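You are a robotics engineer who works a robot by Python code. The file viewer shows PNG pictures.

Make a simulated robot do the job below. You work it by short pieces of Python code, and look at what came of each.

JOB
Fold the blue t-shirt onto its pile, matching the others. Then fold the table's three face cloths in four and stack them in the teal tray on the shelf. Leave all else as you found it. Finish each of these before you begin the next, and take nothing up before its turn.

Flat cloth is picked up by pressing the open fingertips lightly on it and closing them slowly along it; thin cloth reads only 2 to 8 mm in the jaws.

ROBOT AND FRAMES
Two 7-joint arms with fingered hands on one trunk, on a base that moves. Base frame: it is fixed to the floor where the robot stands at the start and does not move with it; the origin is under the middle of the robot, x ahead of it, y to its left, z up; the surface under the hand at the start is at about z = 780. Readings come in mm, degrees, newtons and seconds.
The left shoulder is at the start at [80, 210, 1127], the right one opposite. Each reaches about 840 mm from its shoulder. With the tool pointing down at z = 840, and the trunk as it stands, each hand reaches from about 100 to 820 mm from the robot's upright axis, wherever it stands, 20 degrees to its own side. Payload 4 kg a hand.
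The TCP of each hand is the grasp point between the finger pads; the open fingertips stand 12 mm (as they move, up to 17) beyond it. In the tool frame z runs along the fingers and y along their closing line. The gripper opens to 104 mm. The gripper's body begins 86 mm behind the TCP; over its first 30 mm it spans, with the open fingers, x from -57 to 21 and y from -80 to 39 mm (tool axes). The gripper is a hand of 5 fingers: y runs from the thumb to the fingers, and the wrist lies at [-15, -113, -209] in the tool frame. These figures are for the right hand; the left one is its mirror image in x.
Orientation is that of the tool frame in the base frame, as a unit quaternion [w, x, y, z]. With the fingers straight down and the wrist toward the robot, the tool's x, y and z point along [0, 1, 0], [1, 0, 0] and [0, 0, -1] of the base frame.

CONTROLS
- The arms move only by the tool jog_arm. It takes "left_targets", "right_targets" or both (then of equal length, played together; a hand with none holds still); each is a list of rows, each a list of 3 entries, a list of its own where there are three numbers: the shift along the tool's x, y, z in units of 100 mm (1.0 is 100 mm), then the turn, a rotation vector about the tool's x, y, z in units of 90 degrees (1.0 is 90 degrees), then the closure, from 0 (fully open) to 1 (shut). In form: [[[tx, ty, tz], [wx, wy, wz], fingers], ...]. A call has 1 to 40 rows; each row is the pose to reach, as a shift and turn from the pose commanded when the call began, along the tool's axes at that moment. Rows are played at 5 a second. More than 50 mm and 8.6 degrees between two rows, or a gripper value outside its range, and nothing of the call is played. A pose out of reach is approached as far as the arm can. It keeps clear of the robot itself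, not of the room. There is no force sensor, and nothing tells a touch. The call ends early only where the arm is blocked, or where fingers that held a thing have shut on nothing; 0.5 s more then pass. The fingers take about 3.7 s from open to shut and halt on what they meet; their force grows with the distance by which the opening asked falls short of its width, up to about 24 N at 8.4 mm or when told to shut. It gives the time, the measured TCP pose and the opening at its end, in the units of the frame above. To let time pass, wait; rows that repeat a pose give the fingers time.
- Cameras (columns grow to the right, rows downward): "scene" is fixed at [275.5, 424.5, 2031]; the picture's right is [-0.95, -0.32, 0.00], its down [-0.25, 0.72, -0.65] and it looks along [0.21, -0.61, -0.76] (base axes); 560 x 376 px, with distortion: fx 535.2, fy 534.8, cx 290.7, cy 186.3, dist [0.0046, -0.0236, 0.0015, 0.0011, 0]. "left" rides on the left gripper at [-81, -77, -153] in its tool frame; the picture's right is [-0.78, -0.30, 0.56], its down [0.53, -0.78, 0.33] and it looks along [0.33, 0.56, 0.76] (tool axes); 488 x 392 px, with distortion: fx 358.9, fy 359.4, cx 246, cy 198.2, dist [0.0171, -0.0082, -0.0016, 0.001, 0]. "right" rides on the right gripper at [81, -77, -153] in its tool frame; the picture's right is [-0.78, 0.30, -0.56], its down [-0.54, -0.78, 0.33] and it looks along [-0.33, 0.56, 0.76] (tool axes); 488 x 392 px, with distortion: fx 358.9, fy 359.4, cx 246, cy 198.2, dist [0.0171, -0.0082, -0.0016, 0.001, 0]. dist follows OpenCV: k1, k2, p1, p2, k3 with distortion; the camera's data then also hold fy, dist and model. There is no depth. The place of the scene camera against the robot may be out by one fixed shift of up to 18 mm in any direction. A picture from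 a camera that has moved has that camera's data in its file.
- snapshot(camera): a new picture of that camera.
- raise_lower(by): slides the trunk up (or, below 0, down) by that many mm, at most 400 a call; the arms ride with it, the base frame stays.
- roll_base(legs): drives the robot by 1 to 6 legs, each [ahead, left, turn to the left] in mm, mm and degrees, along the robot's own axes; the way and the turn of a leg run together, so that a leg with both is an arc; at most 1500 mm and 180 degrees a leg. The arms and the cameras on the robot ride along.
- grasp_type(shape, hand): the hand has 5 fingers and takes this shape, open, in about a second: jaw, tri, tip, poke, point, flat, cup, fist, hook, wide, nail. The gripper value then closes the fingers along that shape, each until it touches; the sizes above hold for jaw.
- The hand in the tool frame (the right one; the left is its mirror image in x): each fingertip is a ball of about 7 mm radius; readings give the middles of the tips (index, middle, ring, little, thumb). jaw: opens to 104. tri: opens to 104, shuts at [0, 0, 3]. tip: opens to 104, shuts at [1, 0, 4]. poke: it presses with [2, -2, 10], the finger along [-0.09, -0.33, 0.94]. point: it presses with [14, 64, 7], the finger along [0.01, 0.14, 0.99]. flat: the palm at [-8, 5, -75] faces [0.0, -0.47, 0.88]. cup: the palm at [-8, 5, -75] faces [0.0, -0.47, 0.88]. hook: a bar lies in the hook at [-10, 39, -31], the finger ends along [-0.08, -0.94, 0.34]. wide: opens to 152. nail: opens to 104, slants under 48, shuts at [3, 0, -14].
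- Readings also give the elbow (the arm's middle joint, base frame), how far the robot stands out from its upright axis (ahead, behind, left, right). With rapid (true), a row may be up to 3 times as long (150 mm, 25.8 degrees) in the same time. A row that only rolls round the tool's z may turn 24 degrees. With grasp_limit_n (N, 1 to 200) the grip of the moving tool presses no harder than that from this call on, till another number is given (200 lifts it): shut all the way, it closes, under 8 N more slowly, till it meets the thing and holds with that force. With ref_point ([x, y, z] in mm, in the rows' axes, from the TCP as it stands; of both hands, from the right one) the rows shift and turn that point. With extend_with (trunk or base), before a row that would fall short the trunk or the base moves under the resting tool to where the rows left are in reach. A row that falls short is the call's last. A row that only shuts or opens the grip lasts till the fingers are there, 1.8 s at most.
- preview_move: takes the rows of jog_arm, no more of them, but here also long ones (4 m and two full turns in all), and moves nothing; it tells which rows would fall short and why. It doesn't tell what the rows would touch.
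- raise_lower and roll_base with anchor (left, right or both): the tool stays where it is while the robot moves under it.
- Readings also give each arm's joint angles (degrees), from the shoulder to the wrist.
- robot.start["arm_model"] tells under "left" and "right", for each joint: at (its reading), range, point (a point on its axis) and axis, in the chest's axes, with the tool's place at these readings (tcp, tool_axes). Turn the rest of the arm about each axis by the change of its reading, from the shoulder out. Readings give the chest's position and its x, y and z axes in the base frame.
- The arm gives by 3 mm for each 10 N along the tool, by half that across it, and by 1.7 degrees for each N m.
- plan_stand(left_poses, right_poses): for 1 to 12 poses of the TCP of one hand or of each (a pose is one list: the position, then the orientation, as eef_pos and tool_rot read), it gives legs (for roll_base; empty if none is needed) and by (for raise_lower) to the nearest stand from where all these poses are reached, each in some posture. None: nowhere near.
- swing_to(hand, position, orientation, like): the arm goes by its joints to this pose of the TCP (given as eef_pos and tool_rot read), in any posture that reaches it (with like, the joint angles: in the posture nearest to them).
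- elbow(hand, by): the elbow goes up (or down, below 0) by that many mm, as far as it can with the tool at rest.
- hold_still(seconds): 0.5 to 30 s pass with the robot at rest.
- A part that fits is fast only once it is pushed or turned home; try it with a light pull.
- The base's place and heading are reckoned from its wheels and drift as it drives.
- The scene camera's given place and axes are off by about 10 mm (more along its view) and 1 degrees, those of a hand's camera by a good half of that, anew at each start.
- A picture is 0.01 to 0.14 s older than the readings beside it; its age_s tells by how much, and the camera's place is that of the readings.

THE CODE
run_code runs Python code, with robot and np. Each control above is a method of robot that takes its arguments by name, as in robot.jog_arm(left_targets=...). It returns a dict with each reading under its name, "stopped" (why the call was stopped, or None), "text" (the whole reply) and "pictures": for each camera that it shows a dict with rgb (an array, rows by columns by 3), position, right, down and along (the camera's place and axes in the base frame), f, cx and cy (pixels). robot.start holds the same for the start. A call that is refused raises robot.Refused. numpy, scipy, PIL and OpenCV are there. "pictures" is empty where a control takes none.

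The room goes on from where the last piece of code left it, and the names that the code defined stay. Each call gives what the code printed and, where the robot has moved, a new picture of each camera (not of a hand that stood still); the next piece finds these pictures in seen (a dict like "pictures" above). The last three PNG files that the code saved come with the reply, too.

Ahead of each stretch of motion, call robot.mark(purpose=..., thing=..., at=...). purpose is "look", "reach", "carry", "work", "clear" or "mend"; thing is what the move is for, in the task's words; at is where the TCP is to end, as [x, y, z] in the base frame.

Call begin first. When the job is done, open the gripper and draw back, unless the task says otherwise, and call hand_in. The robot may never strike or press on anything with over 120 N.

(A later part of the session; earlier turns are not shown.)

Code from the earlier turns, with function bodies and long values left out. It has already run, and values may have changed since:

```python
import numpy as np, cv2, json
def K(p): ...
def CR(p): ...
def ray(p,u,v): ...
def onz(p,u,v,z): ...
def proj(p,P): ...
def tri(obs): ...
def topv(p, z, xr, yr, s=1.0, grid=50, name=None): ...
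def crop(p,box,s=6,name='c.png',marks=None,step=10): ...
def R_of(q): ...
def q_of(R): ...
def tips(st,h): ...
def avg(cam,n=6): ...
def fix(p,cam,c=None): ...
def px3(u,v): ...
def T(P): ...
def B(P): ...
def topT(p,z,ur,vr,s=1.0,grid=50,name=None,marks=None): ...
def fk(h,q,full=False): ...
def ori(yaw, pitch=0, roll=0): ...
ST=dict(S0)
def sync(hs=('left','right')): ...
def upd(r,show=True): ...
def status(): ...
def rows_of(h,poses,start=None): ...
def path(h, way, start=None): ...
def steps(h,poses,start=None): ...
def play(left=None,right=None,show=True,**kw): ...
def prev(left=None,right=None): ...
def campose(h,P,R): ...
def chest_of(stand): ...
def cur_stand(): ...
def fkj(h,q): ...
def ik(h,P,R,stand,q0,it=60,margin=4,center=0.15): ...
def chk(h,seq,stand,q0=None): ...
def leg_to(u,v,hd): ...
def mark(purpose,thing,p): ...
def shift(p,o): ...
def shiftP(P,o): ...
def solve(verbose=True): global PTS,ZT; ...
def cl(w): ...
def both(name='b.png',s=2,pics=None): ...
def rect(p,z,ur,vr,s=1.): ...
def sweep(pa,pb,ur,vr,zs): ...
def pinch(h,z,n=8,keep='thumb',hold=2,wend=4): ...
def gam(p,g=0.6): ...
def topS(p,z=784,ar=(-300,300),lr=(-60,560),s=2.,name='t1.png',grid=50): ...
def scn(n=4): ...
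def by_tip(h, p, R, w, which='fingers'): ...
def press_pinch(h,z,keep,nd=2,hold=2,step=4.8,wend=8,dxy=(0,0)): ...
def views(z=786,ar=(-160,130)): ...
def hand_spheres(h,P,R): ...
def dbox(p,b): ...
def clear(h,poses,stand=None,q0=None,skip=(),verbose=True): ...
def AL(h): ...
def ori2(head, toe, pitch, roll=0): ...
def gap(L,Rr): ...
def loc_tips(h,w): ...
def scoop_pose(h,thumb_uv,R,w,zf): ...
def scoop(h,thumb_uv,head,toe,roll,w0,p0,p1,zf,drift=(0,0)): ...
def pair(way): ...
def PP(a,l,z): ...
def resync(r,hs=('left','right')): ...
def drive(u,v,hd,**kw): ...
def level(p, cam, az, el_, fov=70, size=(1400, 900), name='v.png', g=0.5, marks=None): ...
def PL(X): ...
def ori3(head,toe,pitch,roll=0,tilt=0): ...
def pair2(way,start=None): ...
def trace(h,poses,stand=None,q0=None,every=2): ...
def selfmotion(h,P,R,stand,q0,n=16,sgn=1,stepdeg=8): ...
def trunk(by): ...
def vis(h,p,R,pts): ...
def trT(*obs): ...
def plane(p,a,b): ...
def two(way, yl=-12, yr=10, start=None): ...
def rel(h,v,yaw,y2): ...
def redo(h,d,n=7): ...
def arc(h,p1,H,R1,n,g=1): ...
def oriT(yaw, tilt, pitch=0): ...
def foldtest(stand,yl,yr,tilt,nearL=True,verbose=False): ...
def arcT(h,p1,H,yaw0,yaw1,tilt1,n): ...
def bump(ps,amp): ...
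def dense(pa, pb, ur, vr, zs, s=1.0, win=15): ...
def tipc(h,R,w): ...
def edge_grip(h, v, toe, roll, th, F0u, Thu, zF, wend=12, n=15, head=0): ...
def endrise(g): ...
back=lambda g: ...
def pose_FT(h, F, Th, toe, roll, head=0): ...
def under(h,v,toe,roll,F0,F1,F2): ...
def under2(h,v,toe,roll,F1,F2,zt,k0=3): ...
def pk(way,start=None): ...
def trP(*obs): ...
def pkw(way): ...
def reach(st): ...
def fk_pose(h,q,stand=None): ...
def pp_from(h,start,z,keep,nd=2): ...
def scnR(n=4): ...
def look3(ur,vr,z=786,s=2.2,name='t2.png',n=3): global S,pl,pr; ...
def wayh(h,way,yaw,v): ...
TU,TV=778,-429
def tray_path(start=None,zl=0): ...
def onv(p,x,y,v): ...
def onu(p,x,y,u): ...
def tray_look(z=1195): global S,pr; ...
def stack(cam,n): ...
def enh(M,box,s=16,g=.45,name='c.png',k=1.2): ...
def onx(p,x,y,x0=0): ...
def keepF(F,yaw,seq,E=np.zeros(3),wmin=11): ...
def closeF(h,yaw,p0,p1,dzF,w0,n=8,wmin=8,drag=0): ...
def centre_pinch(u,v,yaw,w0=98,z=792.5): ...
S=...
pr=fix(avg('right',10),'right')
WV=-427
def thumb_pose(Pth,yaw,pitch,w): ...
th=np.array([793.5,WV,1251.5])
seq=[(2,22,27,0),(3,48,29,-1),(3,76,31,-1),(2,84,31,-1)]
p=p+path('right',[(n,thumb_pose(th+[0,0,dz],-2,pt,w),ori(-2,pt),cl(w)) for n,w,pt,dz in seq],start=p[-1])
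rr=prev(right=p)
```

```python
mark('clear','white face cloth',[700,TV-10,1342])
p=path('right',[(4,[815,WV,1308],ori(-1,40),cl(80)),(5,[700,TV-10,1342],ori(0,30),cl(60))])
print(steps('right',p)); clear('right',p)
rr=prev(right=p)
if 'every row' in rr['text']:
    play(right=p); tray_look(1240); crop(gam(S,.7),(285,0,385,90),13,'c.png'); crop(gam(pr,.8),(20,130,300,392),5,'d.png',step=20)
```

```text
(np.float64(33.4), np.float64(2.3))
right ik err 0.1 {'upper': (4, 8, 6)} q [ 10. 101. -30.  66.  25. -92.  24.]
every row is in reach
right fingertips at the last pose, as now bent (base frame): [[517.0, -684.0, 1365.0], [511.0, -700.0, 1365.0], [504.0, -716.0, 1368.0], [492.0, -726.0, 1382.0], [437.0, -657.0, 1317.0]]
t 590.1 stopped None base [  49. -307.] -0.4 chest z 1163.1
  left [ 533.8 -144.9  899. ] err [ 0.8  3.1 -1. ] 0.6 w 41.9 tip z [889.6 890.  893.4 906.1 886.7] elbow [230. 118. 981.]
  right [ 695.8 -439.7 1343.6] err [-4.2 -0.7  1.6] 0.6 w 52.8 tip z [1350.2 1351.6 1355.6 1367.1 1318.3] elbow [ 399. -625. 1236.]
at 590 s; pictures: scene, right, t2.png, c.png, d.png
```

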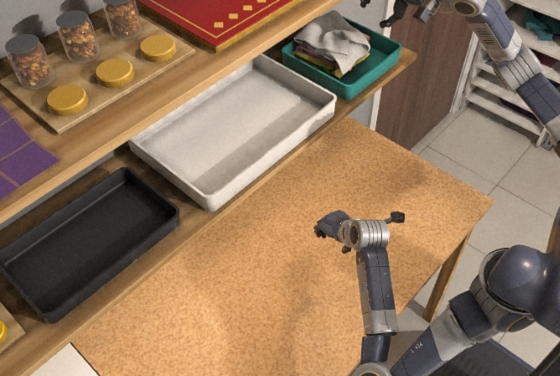

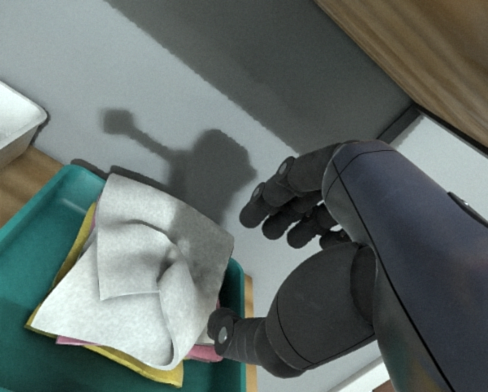

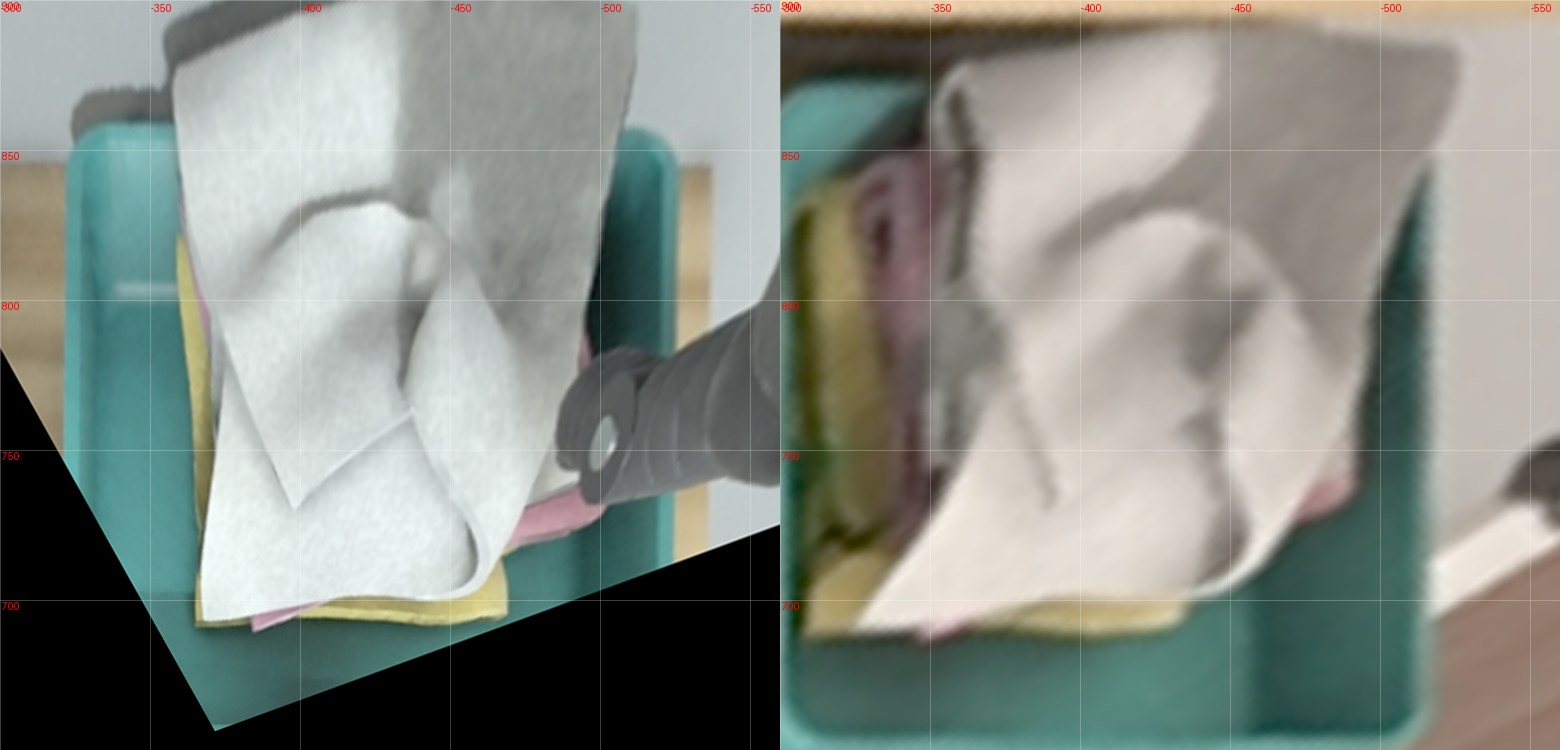

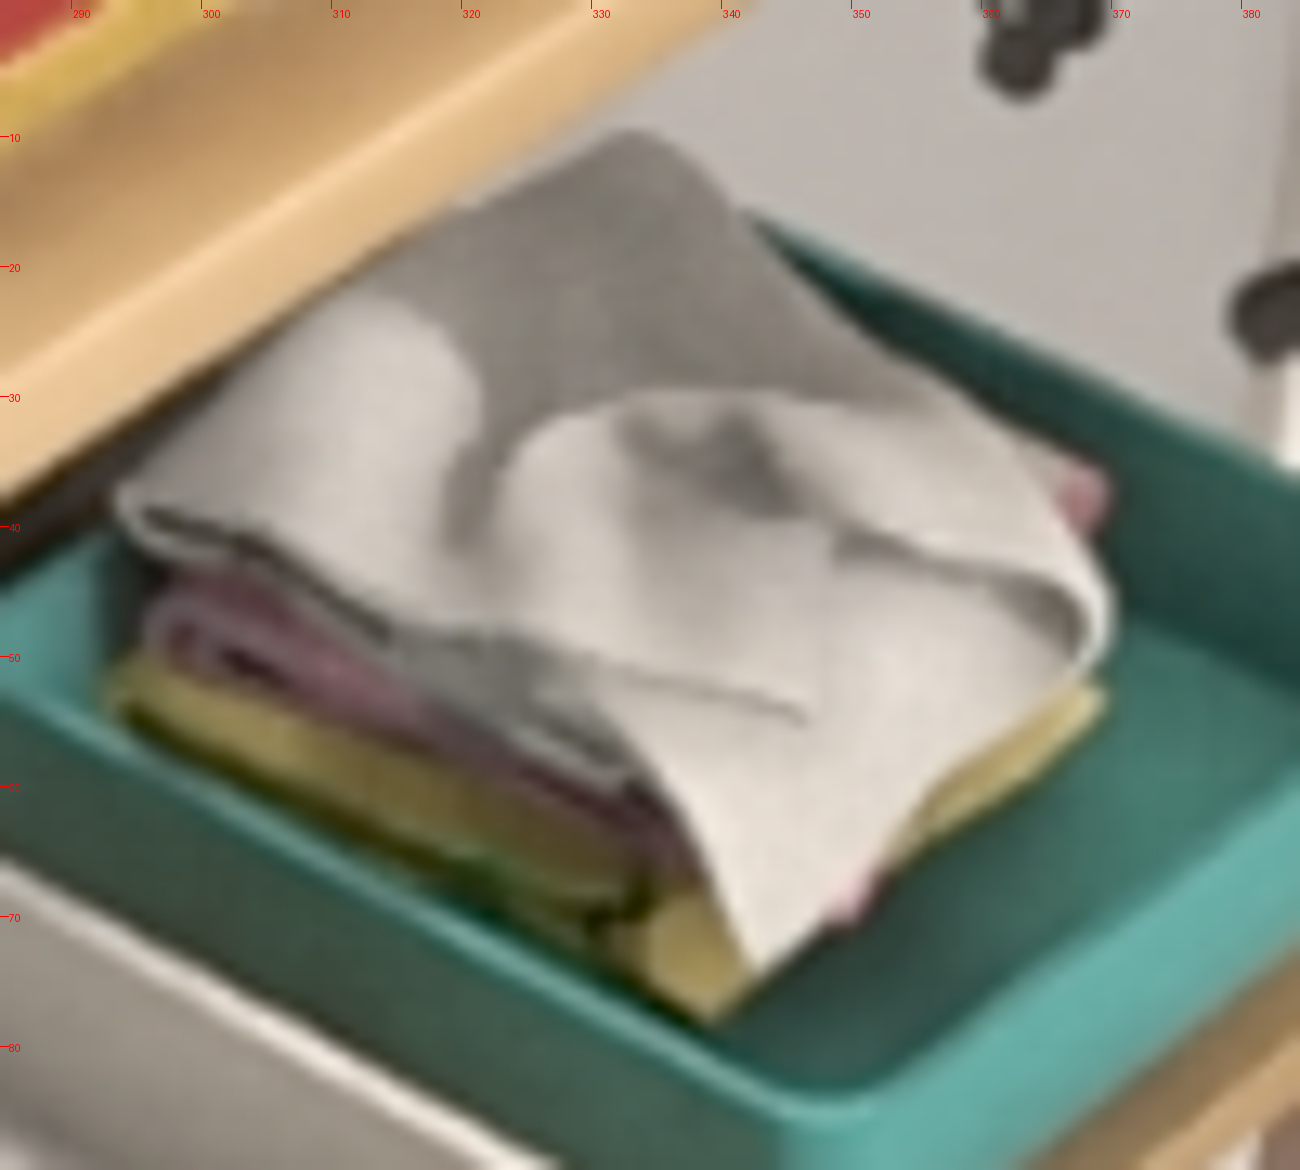

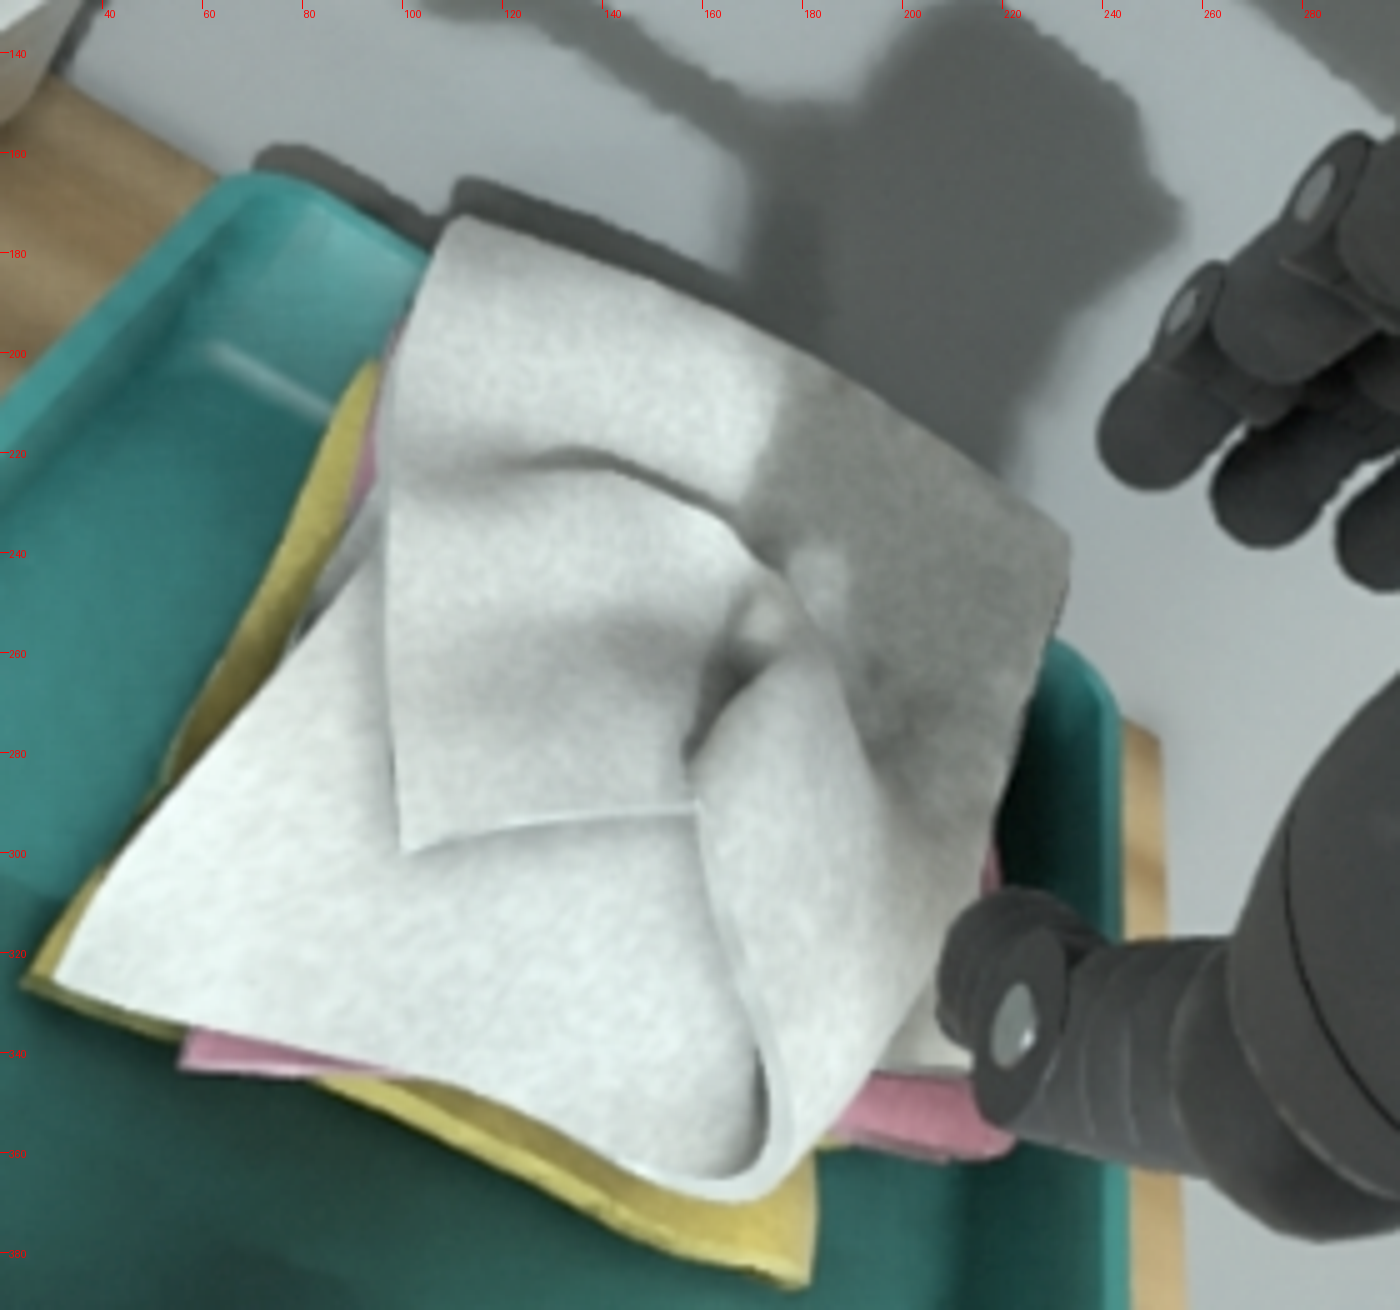

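```python
S=scnR(24)
for nm,a,b in [('L3 corner',(343,74.5),(30,325)),('L4 corner',(346.5,55),(100,300)),('L4 edge at roll',(348.5,40.5),(158,290)),('fold L',(294,37),(111,173)),('fold R',(333.5,9.5),(233,238)),('pink L3',(350,70.5),(56,343)),('pink NR',(369.5,36.5),(221,357))]:
    print(nm,trT((S,*a),(pr,*b)))
for px in [(162,310),(170,328),(176,346),(177,360),(170,368),(152,365),(130,353),(185,350),(195,335),(185,300),(182,270)]:
    print(px,[tuple(proj(S,onz(pr,*px,z))[0].round(1).tolist()) for z in (1225,1240,1255,1270)],[tuple(T(onz(pr,*px,z))[:2].round().tolist()) for z in (1225,1240,1255,1270)])
crop(gam(S,.9),(340,25,380,65),26,'c.png',step=5)
```

```text
L3 corner (array([ 723. , -370. , 1197.1]), array([0.8, 0.8]))
L4 corner (array([ 737.6, -399.3, 1231.6]), array([0., 0.]))
L4 edge at roll (array([ 760.1, -435. , 1244.1]), array([0.8, 0.8]))
fold L (array([ 875.1, -358.4, 1241.6]), array([1.2, 1.2]))
fold R (array([ 859.7, -495.9, 1261.8]), array([1.2, 1.2]))
pink L3 (array([ 716.7, -390.2, 1200.3]), array([0.3, 0.3]))
pink NR (array([ 752.6, -517.3, 1217. ]), array([0.7, 0.7]))
(162, 310) [(351.3, 44.4), (354.8, 42.8), (358.3, 41.1), (362.0, 39.4)] [(761.0, -450.0), (747.0, -443.0), (732.0, -437.0), (718.0, -430.0)]
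(170, 328) [(357.8, 44.6), (360.9, 43.0), (364.1, 41.3), (367.4, 39.5)] [(748.0, -460.0), (735.0, -453.0), (721.0, -446.0), (707.0, -438.0)]
(176, 346) [(363.8, 45.2), (366.6, 43.5), (369.4, 41.8), (372.4, 40.0)] [(735.0, -468.0), (723.0, -460.0), (710.0, -452.0), (697.0, -445.0)]
(177, 360) [(367.9, 46.4), (370.4, 44.7), (373.1, 42.9), (375.8, 41.0)] [(724.0, -471.0), (712.0, -463.0), (700.0, -455.0), (688.0, -447.0)]
(170, 368) [(369.5, 48.6), (372.0, 46.7), (374.5, 44.8), (377.1, 42.8)] [(716.0, -466.0), (704.0, -458.0), (693.0, -451.0), (682.0, -443.0)]
(152, 365) [(367.2, 51.7), (369.8, 49.6), (372.5, 47.5), (375.3, 45.3)] [(712.0, -452.0), (701.0, -445.0), (690.0, -439.0), (679.0, -432.0)]
(130, 353) [(362.3, 54.7), (365.2, 52.4), (368.2, 50.1), (371.3, 47.8)] [(714.0, -434.0), (703.0, -429.0), (691.0, -423.0), (680.0, -418.0)]
(185, 350) [(365.7, 43.7), (368.4, 42.1), (371.1, 40.5), (373.9, 38.8)] [(735.0, -476.0), (723.0, -468.0), (710.0, -460.0), (697.0, -451.0)]
(195, 335) [(361.9, 39.8), (364.8, 38.4), (367.7, 37.0), (370.7, 35.6)] [(753.0, -484.0), (739.0, -475.0), (725.0, -466.0), (711.0, -457.0)]
(185, 300) [(349.1, 37.7), (352.6, 36.4), (356.3, 35.1), (360.1, 33.8)] [(784.0, -469.0), (767.0, -462.0), (751.0, -454.0), (735.0, -446.0)]
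(182, 270) [(336.9, 34.1), (341.0, 33.0), (345.3, 32.0), (349.8, 30.9)] [(817.0, -461.0), (799.0, -454.0), (780.0, -446.0), (762.0, -439.0)]
at 590 s; pictures: c.png
```

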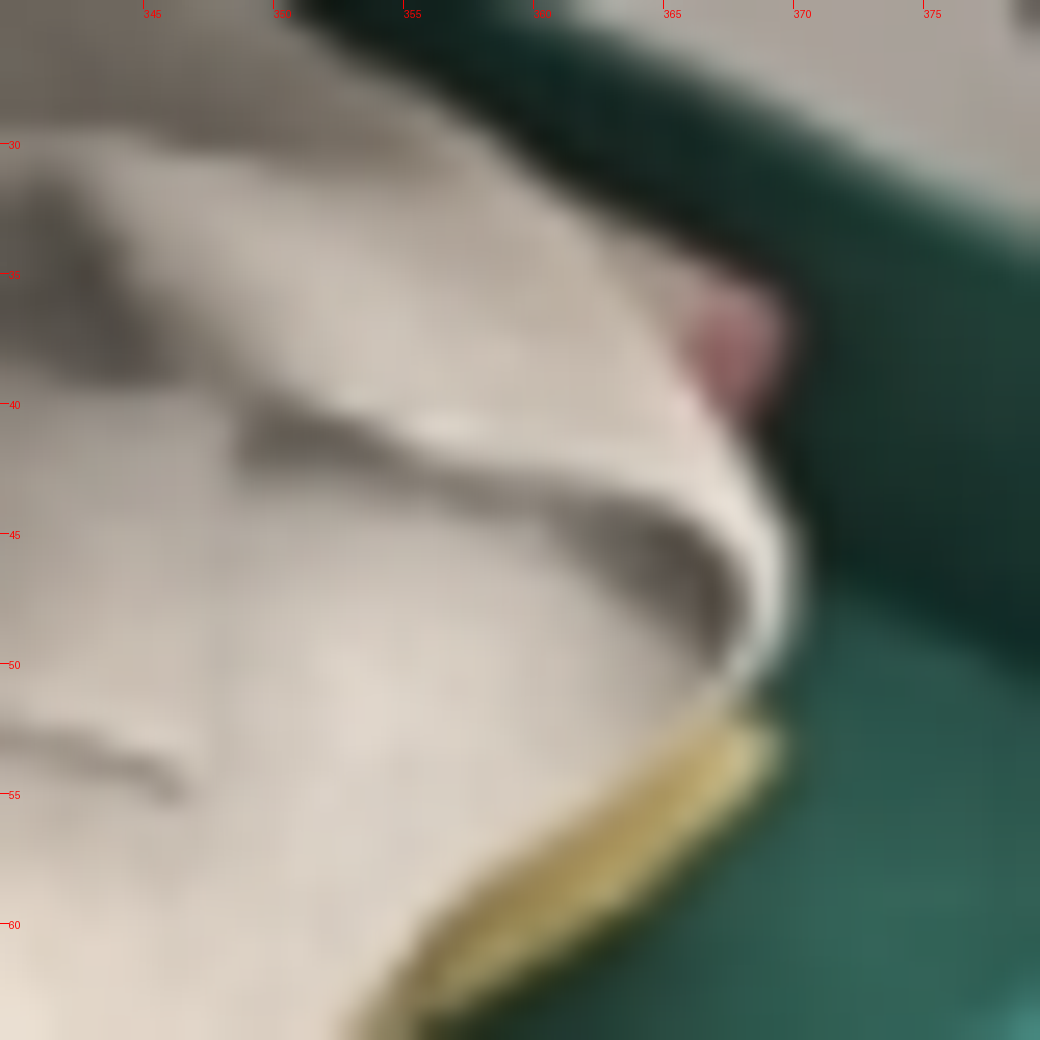

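```python
YW=-42
app=path('right',[(6,[722,-446,1285],ori(YW,30),cl(40)),(4,[738,-455.5,1240],ori(YW,29),cl(40))])
cls=path('right',[(8,[738.5,-456,1239],ori(YW,29),1),(2,[738.5,-456,1239],ori(YW,29),1)],start=app[-1])
out=path('right',[(4,[705,-452,1298],ori(YW,34),1),(4,[612,-445,1340],ori(-38,40),1),(4,[545,-440,1400],ori(-34,46),1),(3,[518,-440,1450],ori(-30,50),1)],start=cls[-1])
print(steps('right',app+cls+out))
clear('right',app); clear('right',app+cls+out)
P,R,_=app[-1]
print('thumb',T(P+R@np.array([0,-27,2.5])).round(),'index',T(P+R@np.array([6,27,4])).round(),[ (p.round(),r) for p,r in hand_spheres('right',P,R)[6:]])
rr=prev(right=app+cls+out)
```

```text
(np.float64(28.7), np.float64(7.0))
right ik err 0.2 {'shelf': (59, 9, 7), 'upper': (7, 0, 6), 'tray_near': (23, 9, 7)} q [-16.  89. -15.  49. -40. -97.  42.]
right ik err 0.2 {'shelf': (58, 19, 7), 'upper': (7, 0, 6), 'tray_near': (22, 19, 7)} q [-60. 102.  14.  84. -92. -80.  -6.]
thumb [ 721. -441. 1225.] index [ 761. -468. 1250.] [(array([ 679., -422., 1329.]), 44), (array([ 687., -410., 1265.]), 24), (array([ 637., -384., 1338.]), 44), (array([ 579., -333., 1368.]), 58), (array([ 682., -287., 1344.]), 27)]
every row is in reach
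right fingertips at the last pose, as now bent (base frame): [[325.0, -621.0, 1475.0], [312.0, -632.0, 1476.0], [298.0, -642.0, 1479.0], [281.0, -644.0, 1489.0], [294.0, -590.0, 1424.0]]
at 590 s; pictures: scene
```

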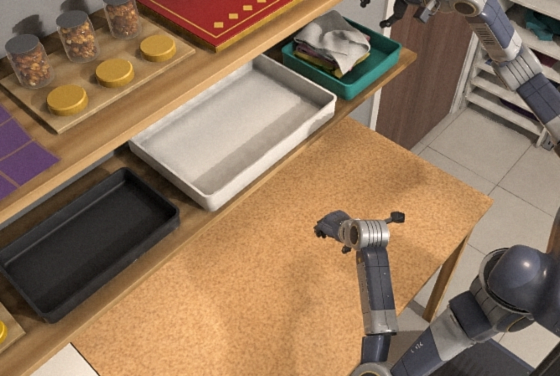

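```python
mark('mend','white face cloth',[736,-456,1241])
play(right=app)
tray_look(1235); crop(gam(S,.7),(310,0,400,85),13,'c.png'); crop(gam(pr,.7),(100,150,380,392),5,'d.png',step=20)
clear('right',out)
```

```text
t 592.5 stopped None base [  49. -307.] -0.4 chest z 1163.2
  left [ 533.5 -144.8  899.1] err [ 0.5  3.2 -0.9] 0.6 w 41.9 tip z [889.7 890.1 893.5 906.2 886.8] elbow [229. 118. 981.]
  right [ 735.4 -455.6 1242.1] err [-2.6 -0.1  2.1] 0.5 w 40.0 tip z [1244.6 1244.1 1247.8 1260.  1218.8] elbow [ 418. -550. 1229.]
right ik err 20.3 {'upper': (37, 8, 2), 'tray_near': (26, 0, 7)} q [-60. 102.  13.  84. -91. -80.  -6.]
at 592 s; pictures: scene, right, t2.png, c.png, d.png
```

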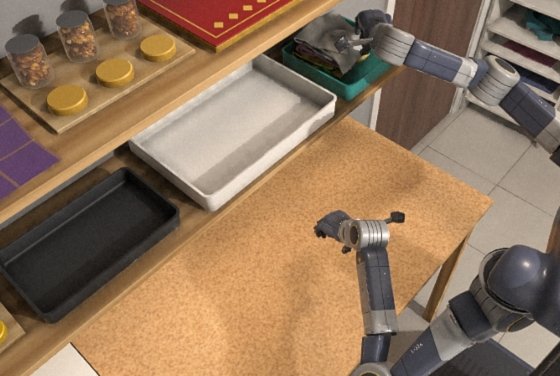

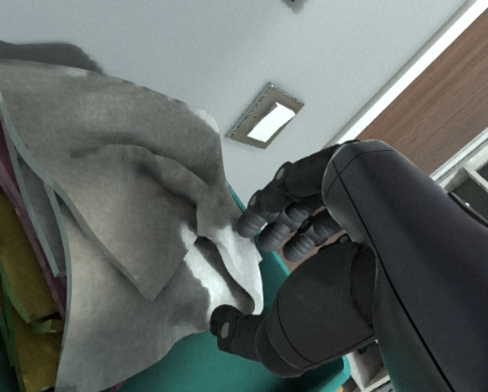

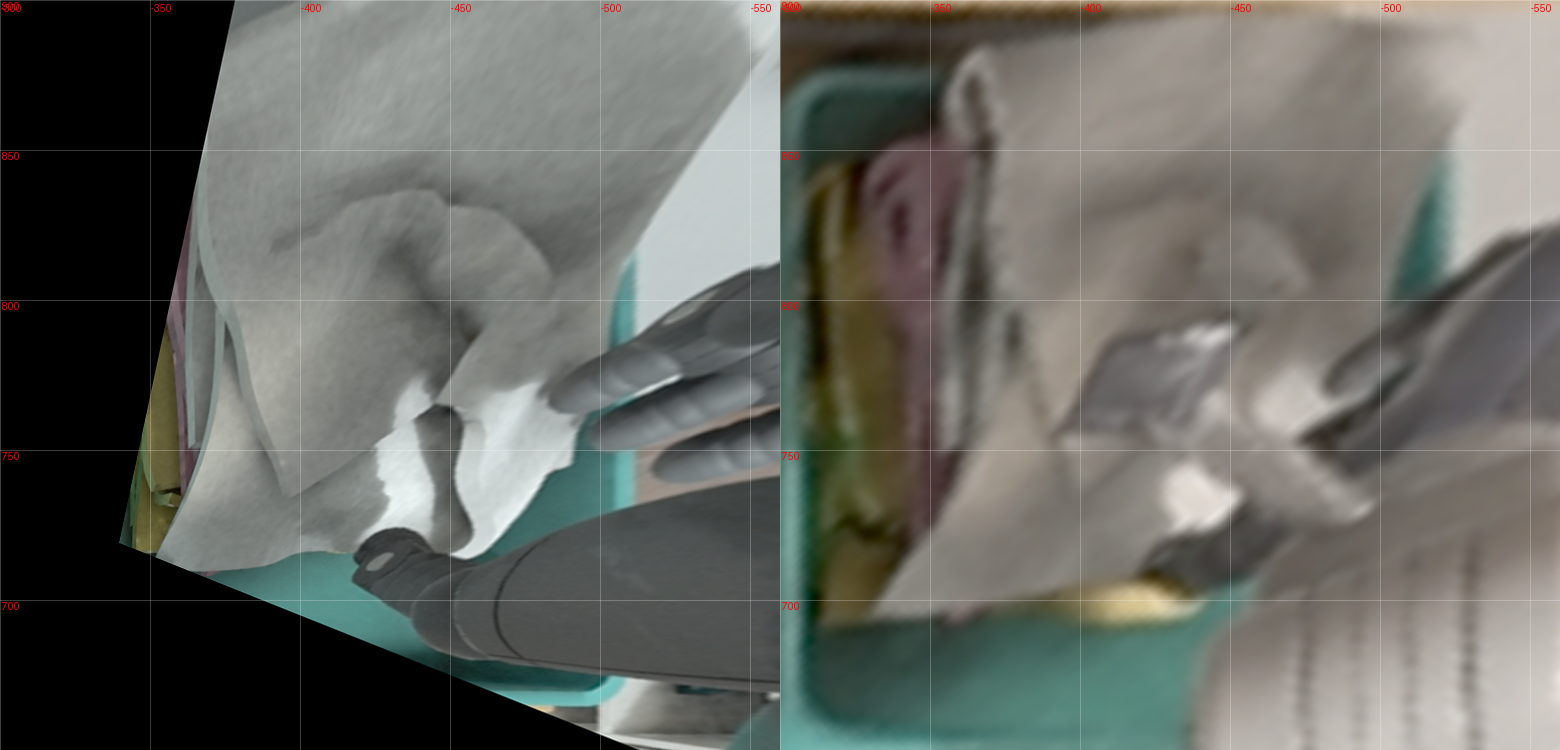

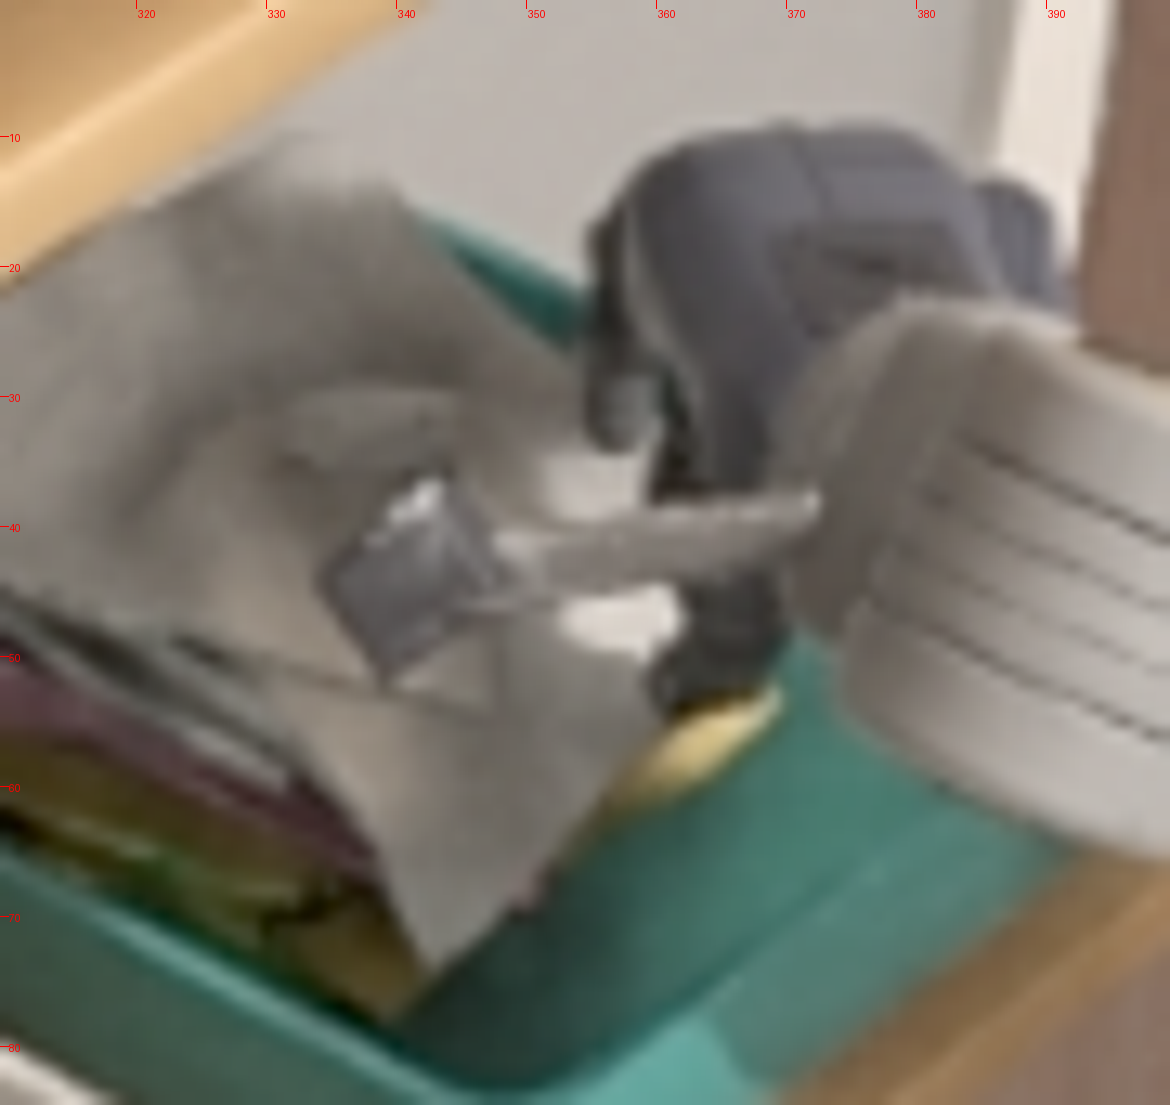

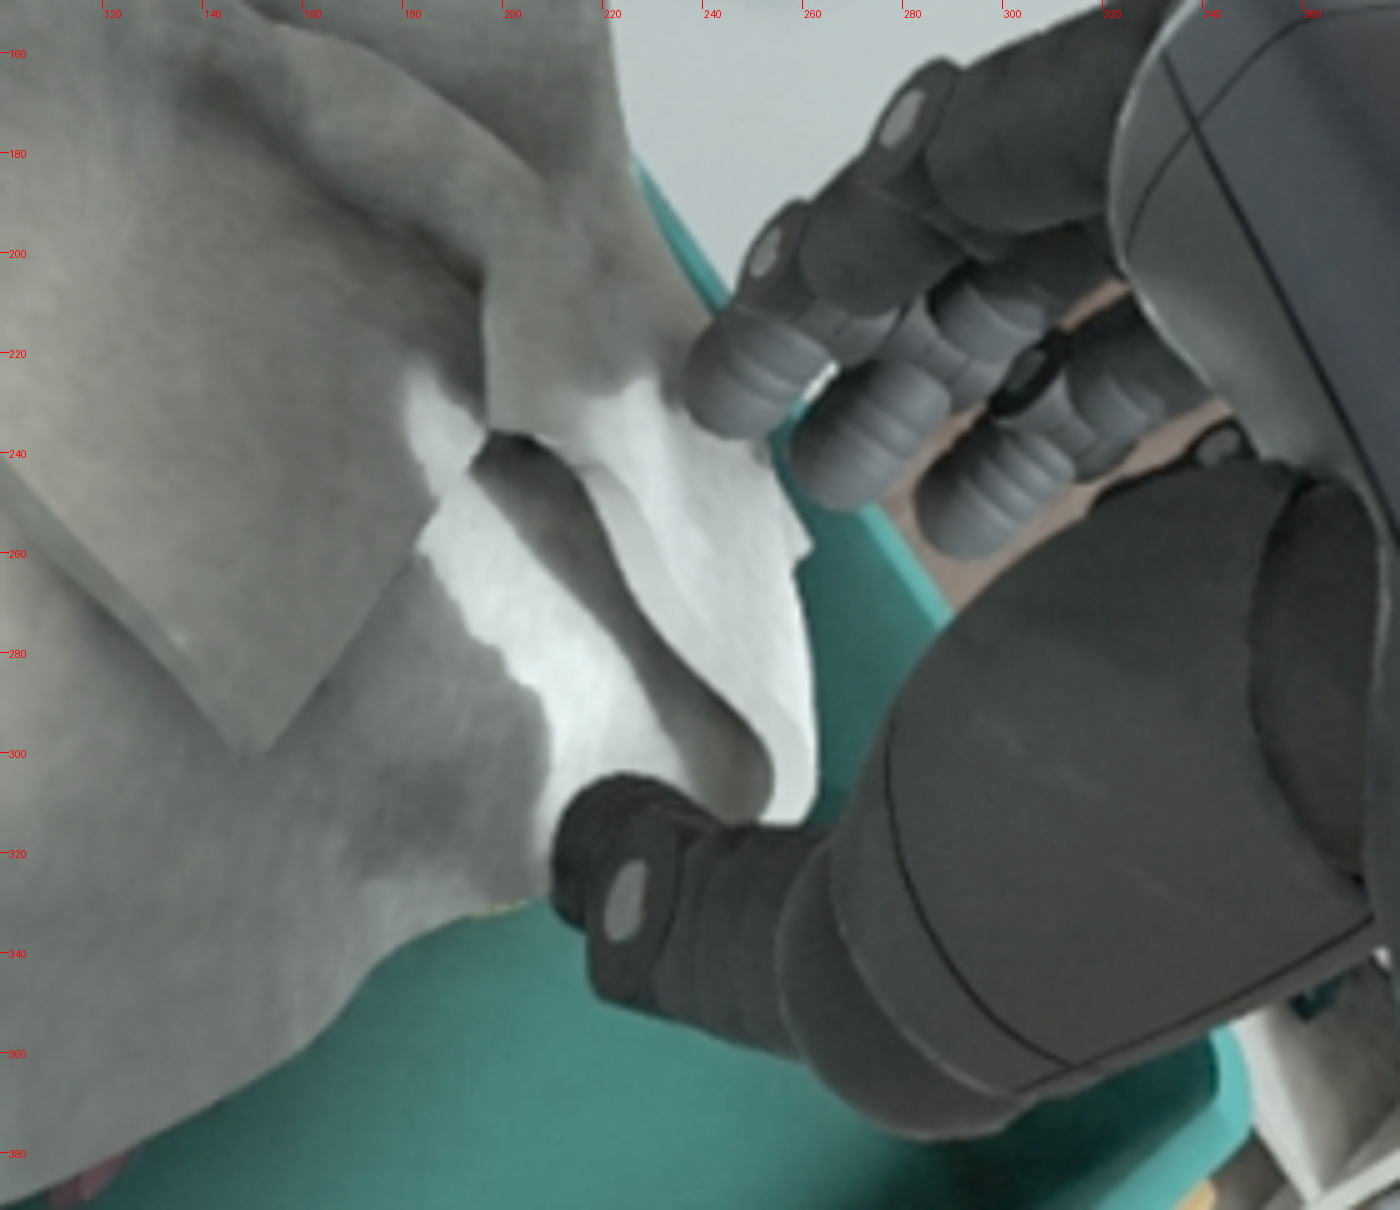

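```python
import inspect
print(status())
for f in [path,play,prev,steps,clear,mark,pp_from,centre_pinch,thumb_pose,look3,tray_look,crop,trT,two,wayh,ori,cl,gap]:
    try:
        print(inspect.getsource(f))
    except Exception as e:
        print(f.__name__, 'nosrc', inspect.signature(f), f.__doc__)
print(len(cls),len(out))
print(cls)
```

```text
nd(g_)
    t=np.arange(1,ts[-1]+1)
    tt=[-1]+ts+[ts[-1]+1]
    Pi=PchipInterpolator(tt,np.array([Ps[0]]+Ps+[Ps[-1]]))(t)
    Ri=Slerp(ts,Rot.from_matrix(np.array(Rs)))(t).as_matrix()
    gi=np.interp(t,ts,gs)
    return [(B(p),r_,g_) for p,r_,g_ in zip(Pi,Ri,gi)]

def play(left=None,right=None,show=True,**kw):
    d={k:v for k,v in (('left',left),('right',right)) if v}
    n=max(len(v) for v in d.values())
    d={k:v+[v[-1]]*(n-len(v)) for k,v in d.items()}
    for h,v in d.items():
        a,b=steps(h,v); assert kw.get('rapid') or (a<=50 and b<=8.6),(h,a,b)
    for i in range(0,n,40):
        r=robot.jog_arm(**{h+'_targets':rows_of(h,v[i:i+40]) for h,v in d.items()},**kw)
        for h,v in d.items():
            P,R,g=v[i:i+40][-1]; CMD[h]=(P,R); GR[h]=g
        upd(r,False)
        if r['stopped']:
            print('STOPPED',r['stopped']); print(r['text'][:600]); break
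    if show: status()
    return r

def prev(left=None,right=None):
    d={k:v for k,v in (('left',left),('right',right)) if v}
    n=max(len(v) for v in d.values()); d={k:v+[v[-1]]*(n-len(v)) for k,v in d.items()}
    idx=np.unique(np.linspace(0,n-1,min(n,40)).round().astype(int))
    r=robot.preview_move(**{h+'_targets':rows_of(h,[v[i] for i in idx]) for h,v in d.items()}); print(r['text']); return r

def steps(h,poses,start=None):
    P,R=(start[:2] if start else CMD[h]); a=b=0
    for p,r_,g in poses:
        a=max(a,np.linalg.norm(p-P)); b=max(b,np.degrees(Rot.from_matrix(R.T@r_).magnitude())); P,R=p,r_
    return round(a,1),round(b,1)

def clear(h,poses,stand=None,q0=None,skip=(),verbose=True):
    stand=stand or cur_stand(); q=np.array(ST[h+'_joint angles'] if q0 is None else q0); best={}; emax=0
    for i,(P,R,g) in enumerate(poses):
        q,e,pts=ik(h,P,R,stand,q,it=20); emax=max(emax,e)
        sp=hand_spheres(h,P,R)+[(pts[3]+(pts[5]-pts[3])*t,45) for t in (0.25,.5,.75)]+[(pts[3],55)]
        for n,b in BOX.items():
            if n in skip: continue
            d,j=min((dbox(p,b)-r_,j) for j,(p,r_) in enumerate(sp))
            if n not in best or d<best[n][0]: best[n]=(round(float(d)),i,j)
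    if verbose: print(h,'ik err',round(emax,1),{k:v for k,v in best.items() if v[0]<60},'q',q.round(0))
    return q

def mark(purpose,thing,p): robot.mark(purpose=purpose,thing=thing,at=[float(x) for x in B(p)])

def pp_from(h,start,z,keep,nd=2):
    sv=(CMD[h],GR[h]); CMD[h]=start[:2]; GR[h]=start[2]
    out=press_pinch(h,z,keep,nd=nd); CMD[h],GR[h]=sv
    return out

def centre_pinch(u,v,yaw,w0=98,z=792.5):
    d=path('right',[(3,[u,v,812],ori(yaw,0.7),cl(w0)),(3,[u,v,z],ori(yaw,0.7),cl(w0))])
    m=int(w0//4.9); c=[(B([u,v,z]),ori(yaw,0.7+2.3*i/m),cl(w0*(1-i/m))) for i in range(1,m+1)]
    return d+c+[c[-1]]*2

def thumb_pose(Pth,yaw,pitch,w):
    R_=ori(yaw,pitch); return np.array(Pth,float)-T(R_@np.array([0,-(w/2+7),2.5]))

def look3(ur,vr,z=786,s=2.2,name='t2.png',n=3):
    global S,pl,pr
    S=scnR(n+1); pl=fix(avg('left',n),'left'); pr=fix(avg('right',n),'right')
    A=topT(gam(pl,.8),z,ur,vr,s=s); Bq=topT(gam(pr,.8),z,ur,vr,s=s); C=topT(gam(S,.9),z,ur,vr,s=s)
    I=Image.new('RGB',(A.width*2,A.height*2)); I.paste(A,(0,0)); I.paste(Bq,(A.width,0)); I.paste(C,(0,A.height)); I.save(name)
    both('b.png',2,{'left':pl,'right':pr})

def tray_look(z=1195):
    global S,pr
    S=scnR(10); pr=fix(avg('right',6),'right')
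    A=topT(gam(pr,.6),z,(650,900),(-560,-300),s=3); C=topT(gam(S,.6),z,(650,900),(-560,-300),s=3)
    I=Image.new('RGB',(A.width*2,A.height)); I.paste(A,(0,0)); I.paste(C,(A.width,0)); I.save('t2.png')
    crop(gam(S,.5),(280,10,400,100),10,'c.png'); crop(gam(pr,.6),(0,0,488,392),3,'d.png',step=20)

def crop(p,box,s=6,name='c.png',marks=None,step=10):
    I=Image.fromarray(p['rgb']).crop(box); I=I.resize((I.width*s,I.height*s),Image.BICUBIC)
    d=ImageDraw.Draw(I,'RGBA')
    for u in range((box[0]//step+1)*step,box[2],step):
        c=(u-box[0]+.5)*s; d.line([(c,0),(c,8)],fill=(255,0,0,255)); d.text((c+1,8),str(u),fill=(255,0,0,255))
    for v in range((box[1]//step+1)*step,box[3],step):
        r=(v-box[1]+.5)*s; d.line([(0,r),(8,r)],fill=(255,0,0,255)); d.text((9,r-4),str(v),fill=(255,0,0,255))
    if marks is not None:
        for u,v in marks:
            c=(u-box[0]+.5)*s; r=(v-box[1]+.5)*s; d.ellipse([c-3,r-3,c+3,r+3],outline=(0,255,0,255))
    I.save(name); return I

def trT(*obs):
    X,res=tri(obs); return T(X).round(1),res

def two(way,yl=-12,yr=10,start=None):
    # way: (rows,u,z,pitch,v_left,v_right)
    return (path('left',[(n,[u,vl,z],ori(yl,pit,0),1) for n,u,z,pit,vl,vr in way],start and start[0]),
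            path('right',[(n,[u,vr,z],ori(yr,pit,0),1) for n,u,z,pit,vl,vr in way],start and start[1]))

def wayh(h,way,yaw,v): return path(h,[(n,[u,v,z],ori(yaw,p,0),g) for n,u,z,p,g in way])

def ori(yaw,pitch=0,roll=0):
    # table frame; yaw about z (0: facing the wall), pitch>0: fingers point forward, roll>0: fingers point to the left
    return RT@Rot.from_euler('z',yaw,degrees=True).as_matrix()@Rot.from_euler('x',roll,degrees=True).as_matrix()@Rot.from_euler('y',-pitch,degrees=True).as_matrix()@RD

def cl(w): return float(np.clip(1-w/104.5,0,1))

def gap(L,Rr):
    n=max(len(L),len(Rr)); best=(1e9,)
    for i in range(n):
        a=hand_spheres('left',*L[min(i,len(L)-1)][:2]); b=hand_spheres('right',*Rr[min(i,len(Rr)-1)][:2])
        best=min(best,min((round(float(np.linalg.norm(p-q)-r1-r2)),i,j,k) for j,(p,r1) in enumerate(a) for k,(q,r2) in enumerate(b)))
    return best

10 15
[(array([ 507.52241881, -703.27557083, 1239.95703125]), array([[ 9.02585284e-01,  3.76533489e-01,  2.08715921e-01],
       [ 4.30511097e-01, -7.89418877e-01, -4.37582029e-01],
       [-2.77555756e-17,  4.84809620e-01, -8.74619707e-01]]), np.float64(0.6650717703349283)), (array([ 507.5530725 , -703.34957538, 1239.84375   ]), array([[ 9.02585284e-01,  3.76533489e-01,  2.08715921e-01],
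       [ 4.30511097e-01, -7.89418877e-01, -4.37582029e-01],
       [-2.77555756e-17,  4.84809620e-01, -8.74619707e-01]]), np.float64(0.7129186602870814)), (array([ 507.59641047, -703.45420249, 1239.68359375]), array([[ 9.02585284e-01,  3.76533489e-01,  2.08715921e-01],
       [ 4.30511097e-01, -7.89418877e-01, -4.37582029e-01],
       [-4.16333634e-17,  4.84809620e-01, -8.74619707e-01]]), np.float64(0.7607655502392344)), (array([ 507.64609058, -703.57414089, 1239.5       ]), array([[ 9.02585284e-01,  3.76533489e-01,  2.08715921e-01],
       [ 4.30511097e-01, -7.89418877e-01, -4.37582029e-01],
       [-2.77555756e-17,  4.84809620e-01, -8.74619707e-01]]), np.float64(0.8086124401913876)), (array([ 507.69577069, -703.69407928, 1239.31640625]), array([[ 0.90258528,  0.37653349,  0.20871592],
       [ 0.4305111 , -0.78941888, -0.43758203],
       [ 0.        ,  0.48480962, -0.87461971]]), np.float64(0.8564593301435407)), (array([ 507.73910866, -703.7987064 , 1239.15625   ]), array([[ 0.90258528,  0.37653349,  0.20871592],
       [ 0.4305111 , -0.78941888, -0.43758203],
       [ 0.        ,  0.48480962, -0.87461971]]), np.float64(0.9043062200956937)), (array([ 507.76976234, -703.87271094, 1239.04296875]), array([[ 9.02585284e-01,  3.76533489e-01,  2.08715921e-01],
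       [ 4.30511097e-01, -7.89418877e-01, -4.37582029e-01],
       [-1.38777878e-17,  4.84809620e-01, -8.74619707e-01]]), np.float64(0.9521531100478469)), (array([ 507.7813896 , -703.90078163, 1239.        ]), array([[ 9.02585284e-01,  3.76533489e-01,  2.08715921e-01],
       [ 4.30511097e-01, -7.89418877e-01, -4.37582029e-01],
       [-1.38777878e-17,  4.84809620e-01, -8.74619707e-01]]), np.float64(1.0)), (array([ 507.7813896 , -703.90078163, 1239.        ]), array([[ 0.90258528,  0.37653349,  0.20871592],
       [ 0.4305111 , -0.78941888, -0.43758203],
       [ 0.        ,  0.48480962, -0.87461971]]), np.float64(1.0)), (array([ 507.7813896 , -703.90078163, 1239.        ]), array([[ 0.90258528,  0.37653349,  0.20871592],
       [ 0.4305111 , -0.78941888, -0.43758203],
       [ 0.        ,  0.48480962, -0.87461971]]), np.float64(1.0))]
at 592 s; pictures: none, as the robot has not moved
```

```python
print(status())
for p,R,g in out: print(T(p).round(0),g)
tray_look(1240)
```

```text
t 592.5 stopped None base [  49. -307.] -0.4 chest z 1163.2
  left [ 533.5 -144.8  899.1] err [ 0.5  3.2 -0.9] 0.6 w 41.9 tip z [889.7 890.1 893.5 906.2 886.8] elbow [229. 118. 981.]
  right [ 735.4 -455.6 1242.1] err [-2.6 -0.1  2.1] 0.5 w 40.0 tip z [1244.6 1244.1 1247.8 1260.  1218.8] elbow [ 418. -550. 1229.]
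None
[ 736. -456. 1246.] 1.0
[ 728. -455. 1262.] 1.0
[ 717. -453. 1282.] 1.0
[ 705. -452. 1298.] 1.0
[ 687. -450. 1309.] 1.0
[ 662. -449. 1319.] 1.0
[ 635. -447. 1329.] 1.0
[ 612. -445. 1340.] 1.0
[ 593. -443. 1353.] 1.0
[ 575. -442. 1368.] 1.0
[ 558. -441. 1384.] 1.0
[ 545. -440. 1400.] 1.0
[ 533. -440. 1420.] 1.0
[ 522. -440. 1441.] 1.0
[ 518. -440. 1450.] 1.0
at 592 s; pictures: t2.png, c.png, d.png
```

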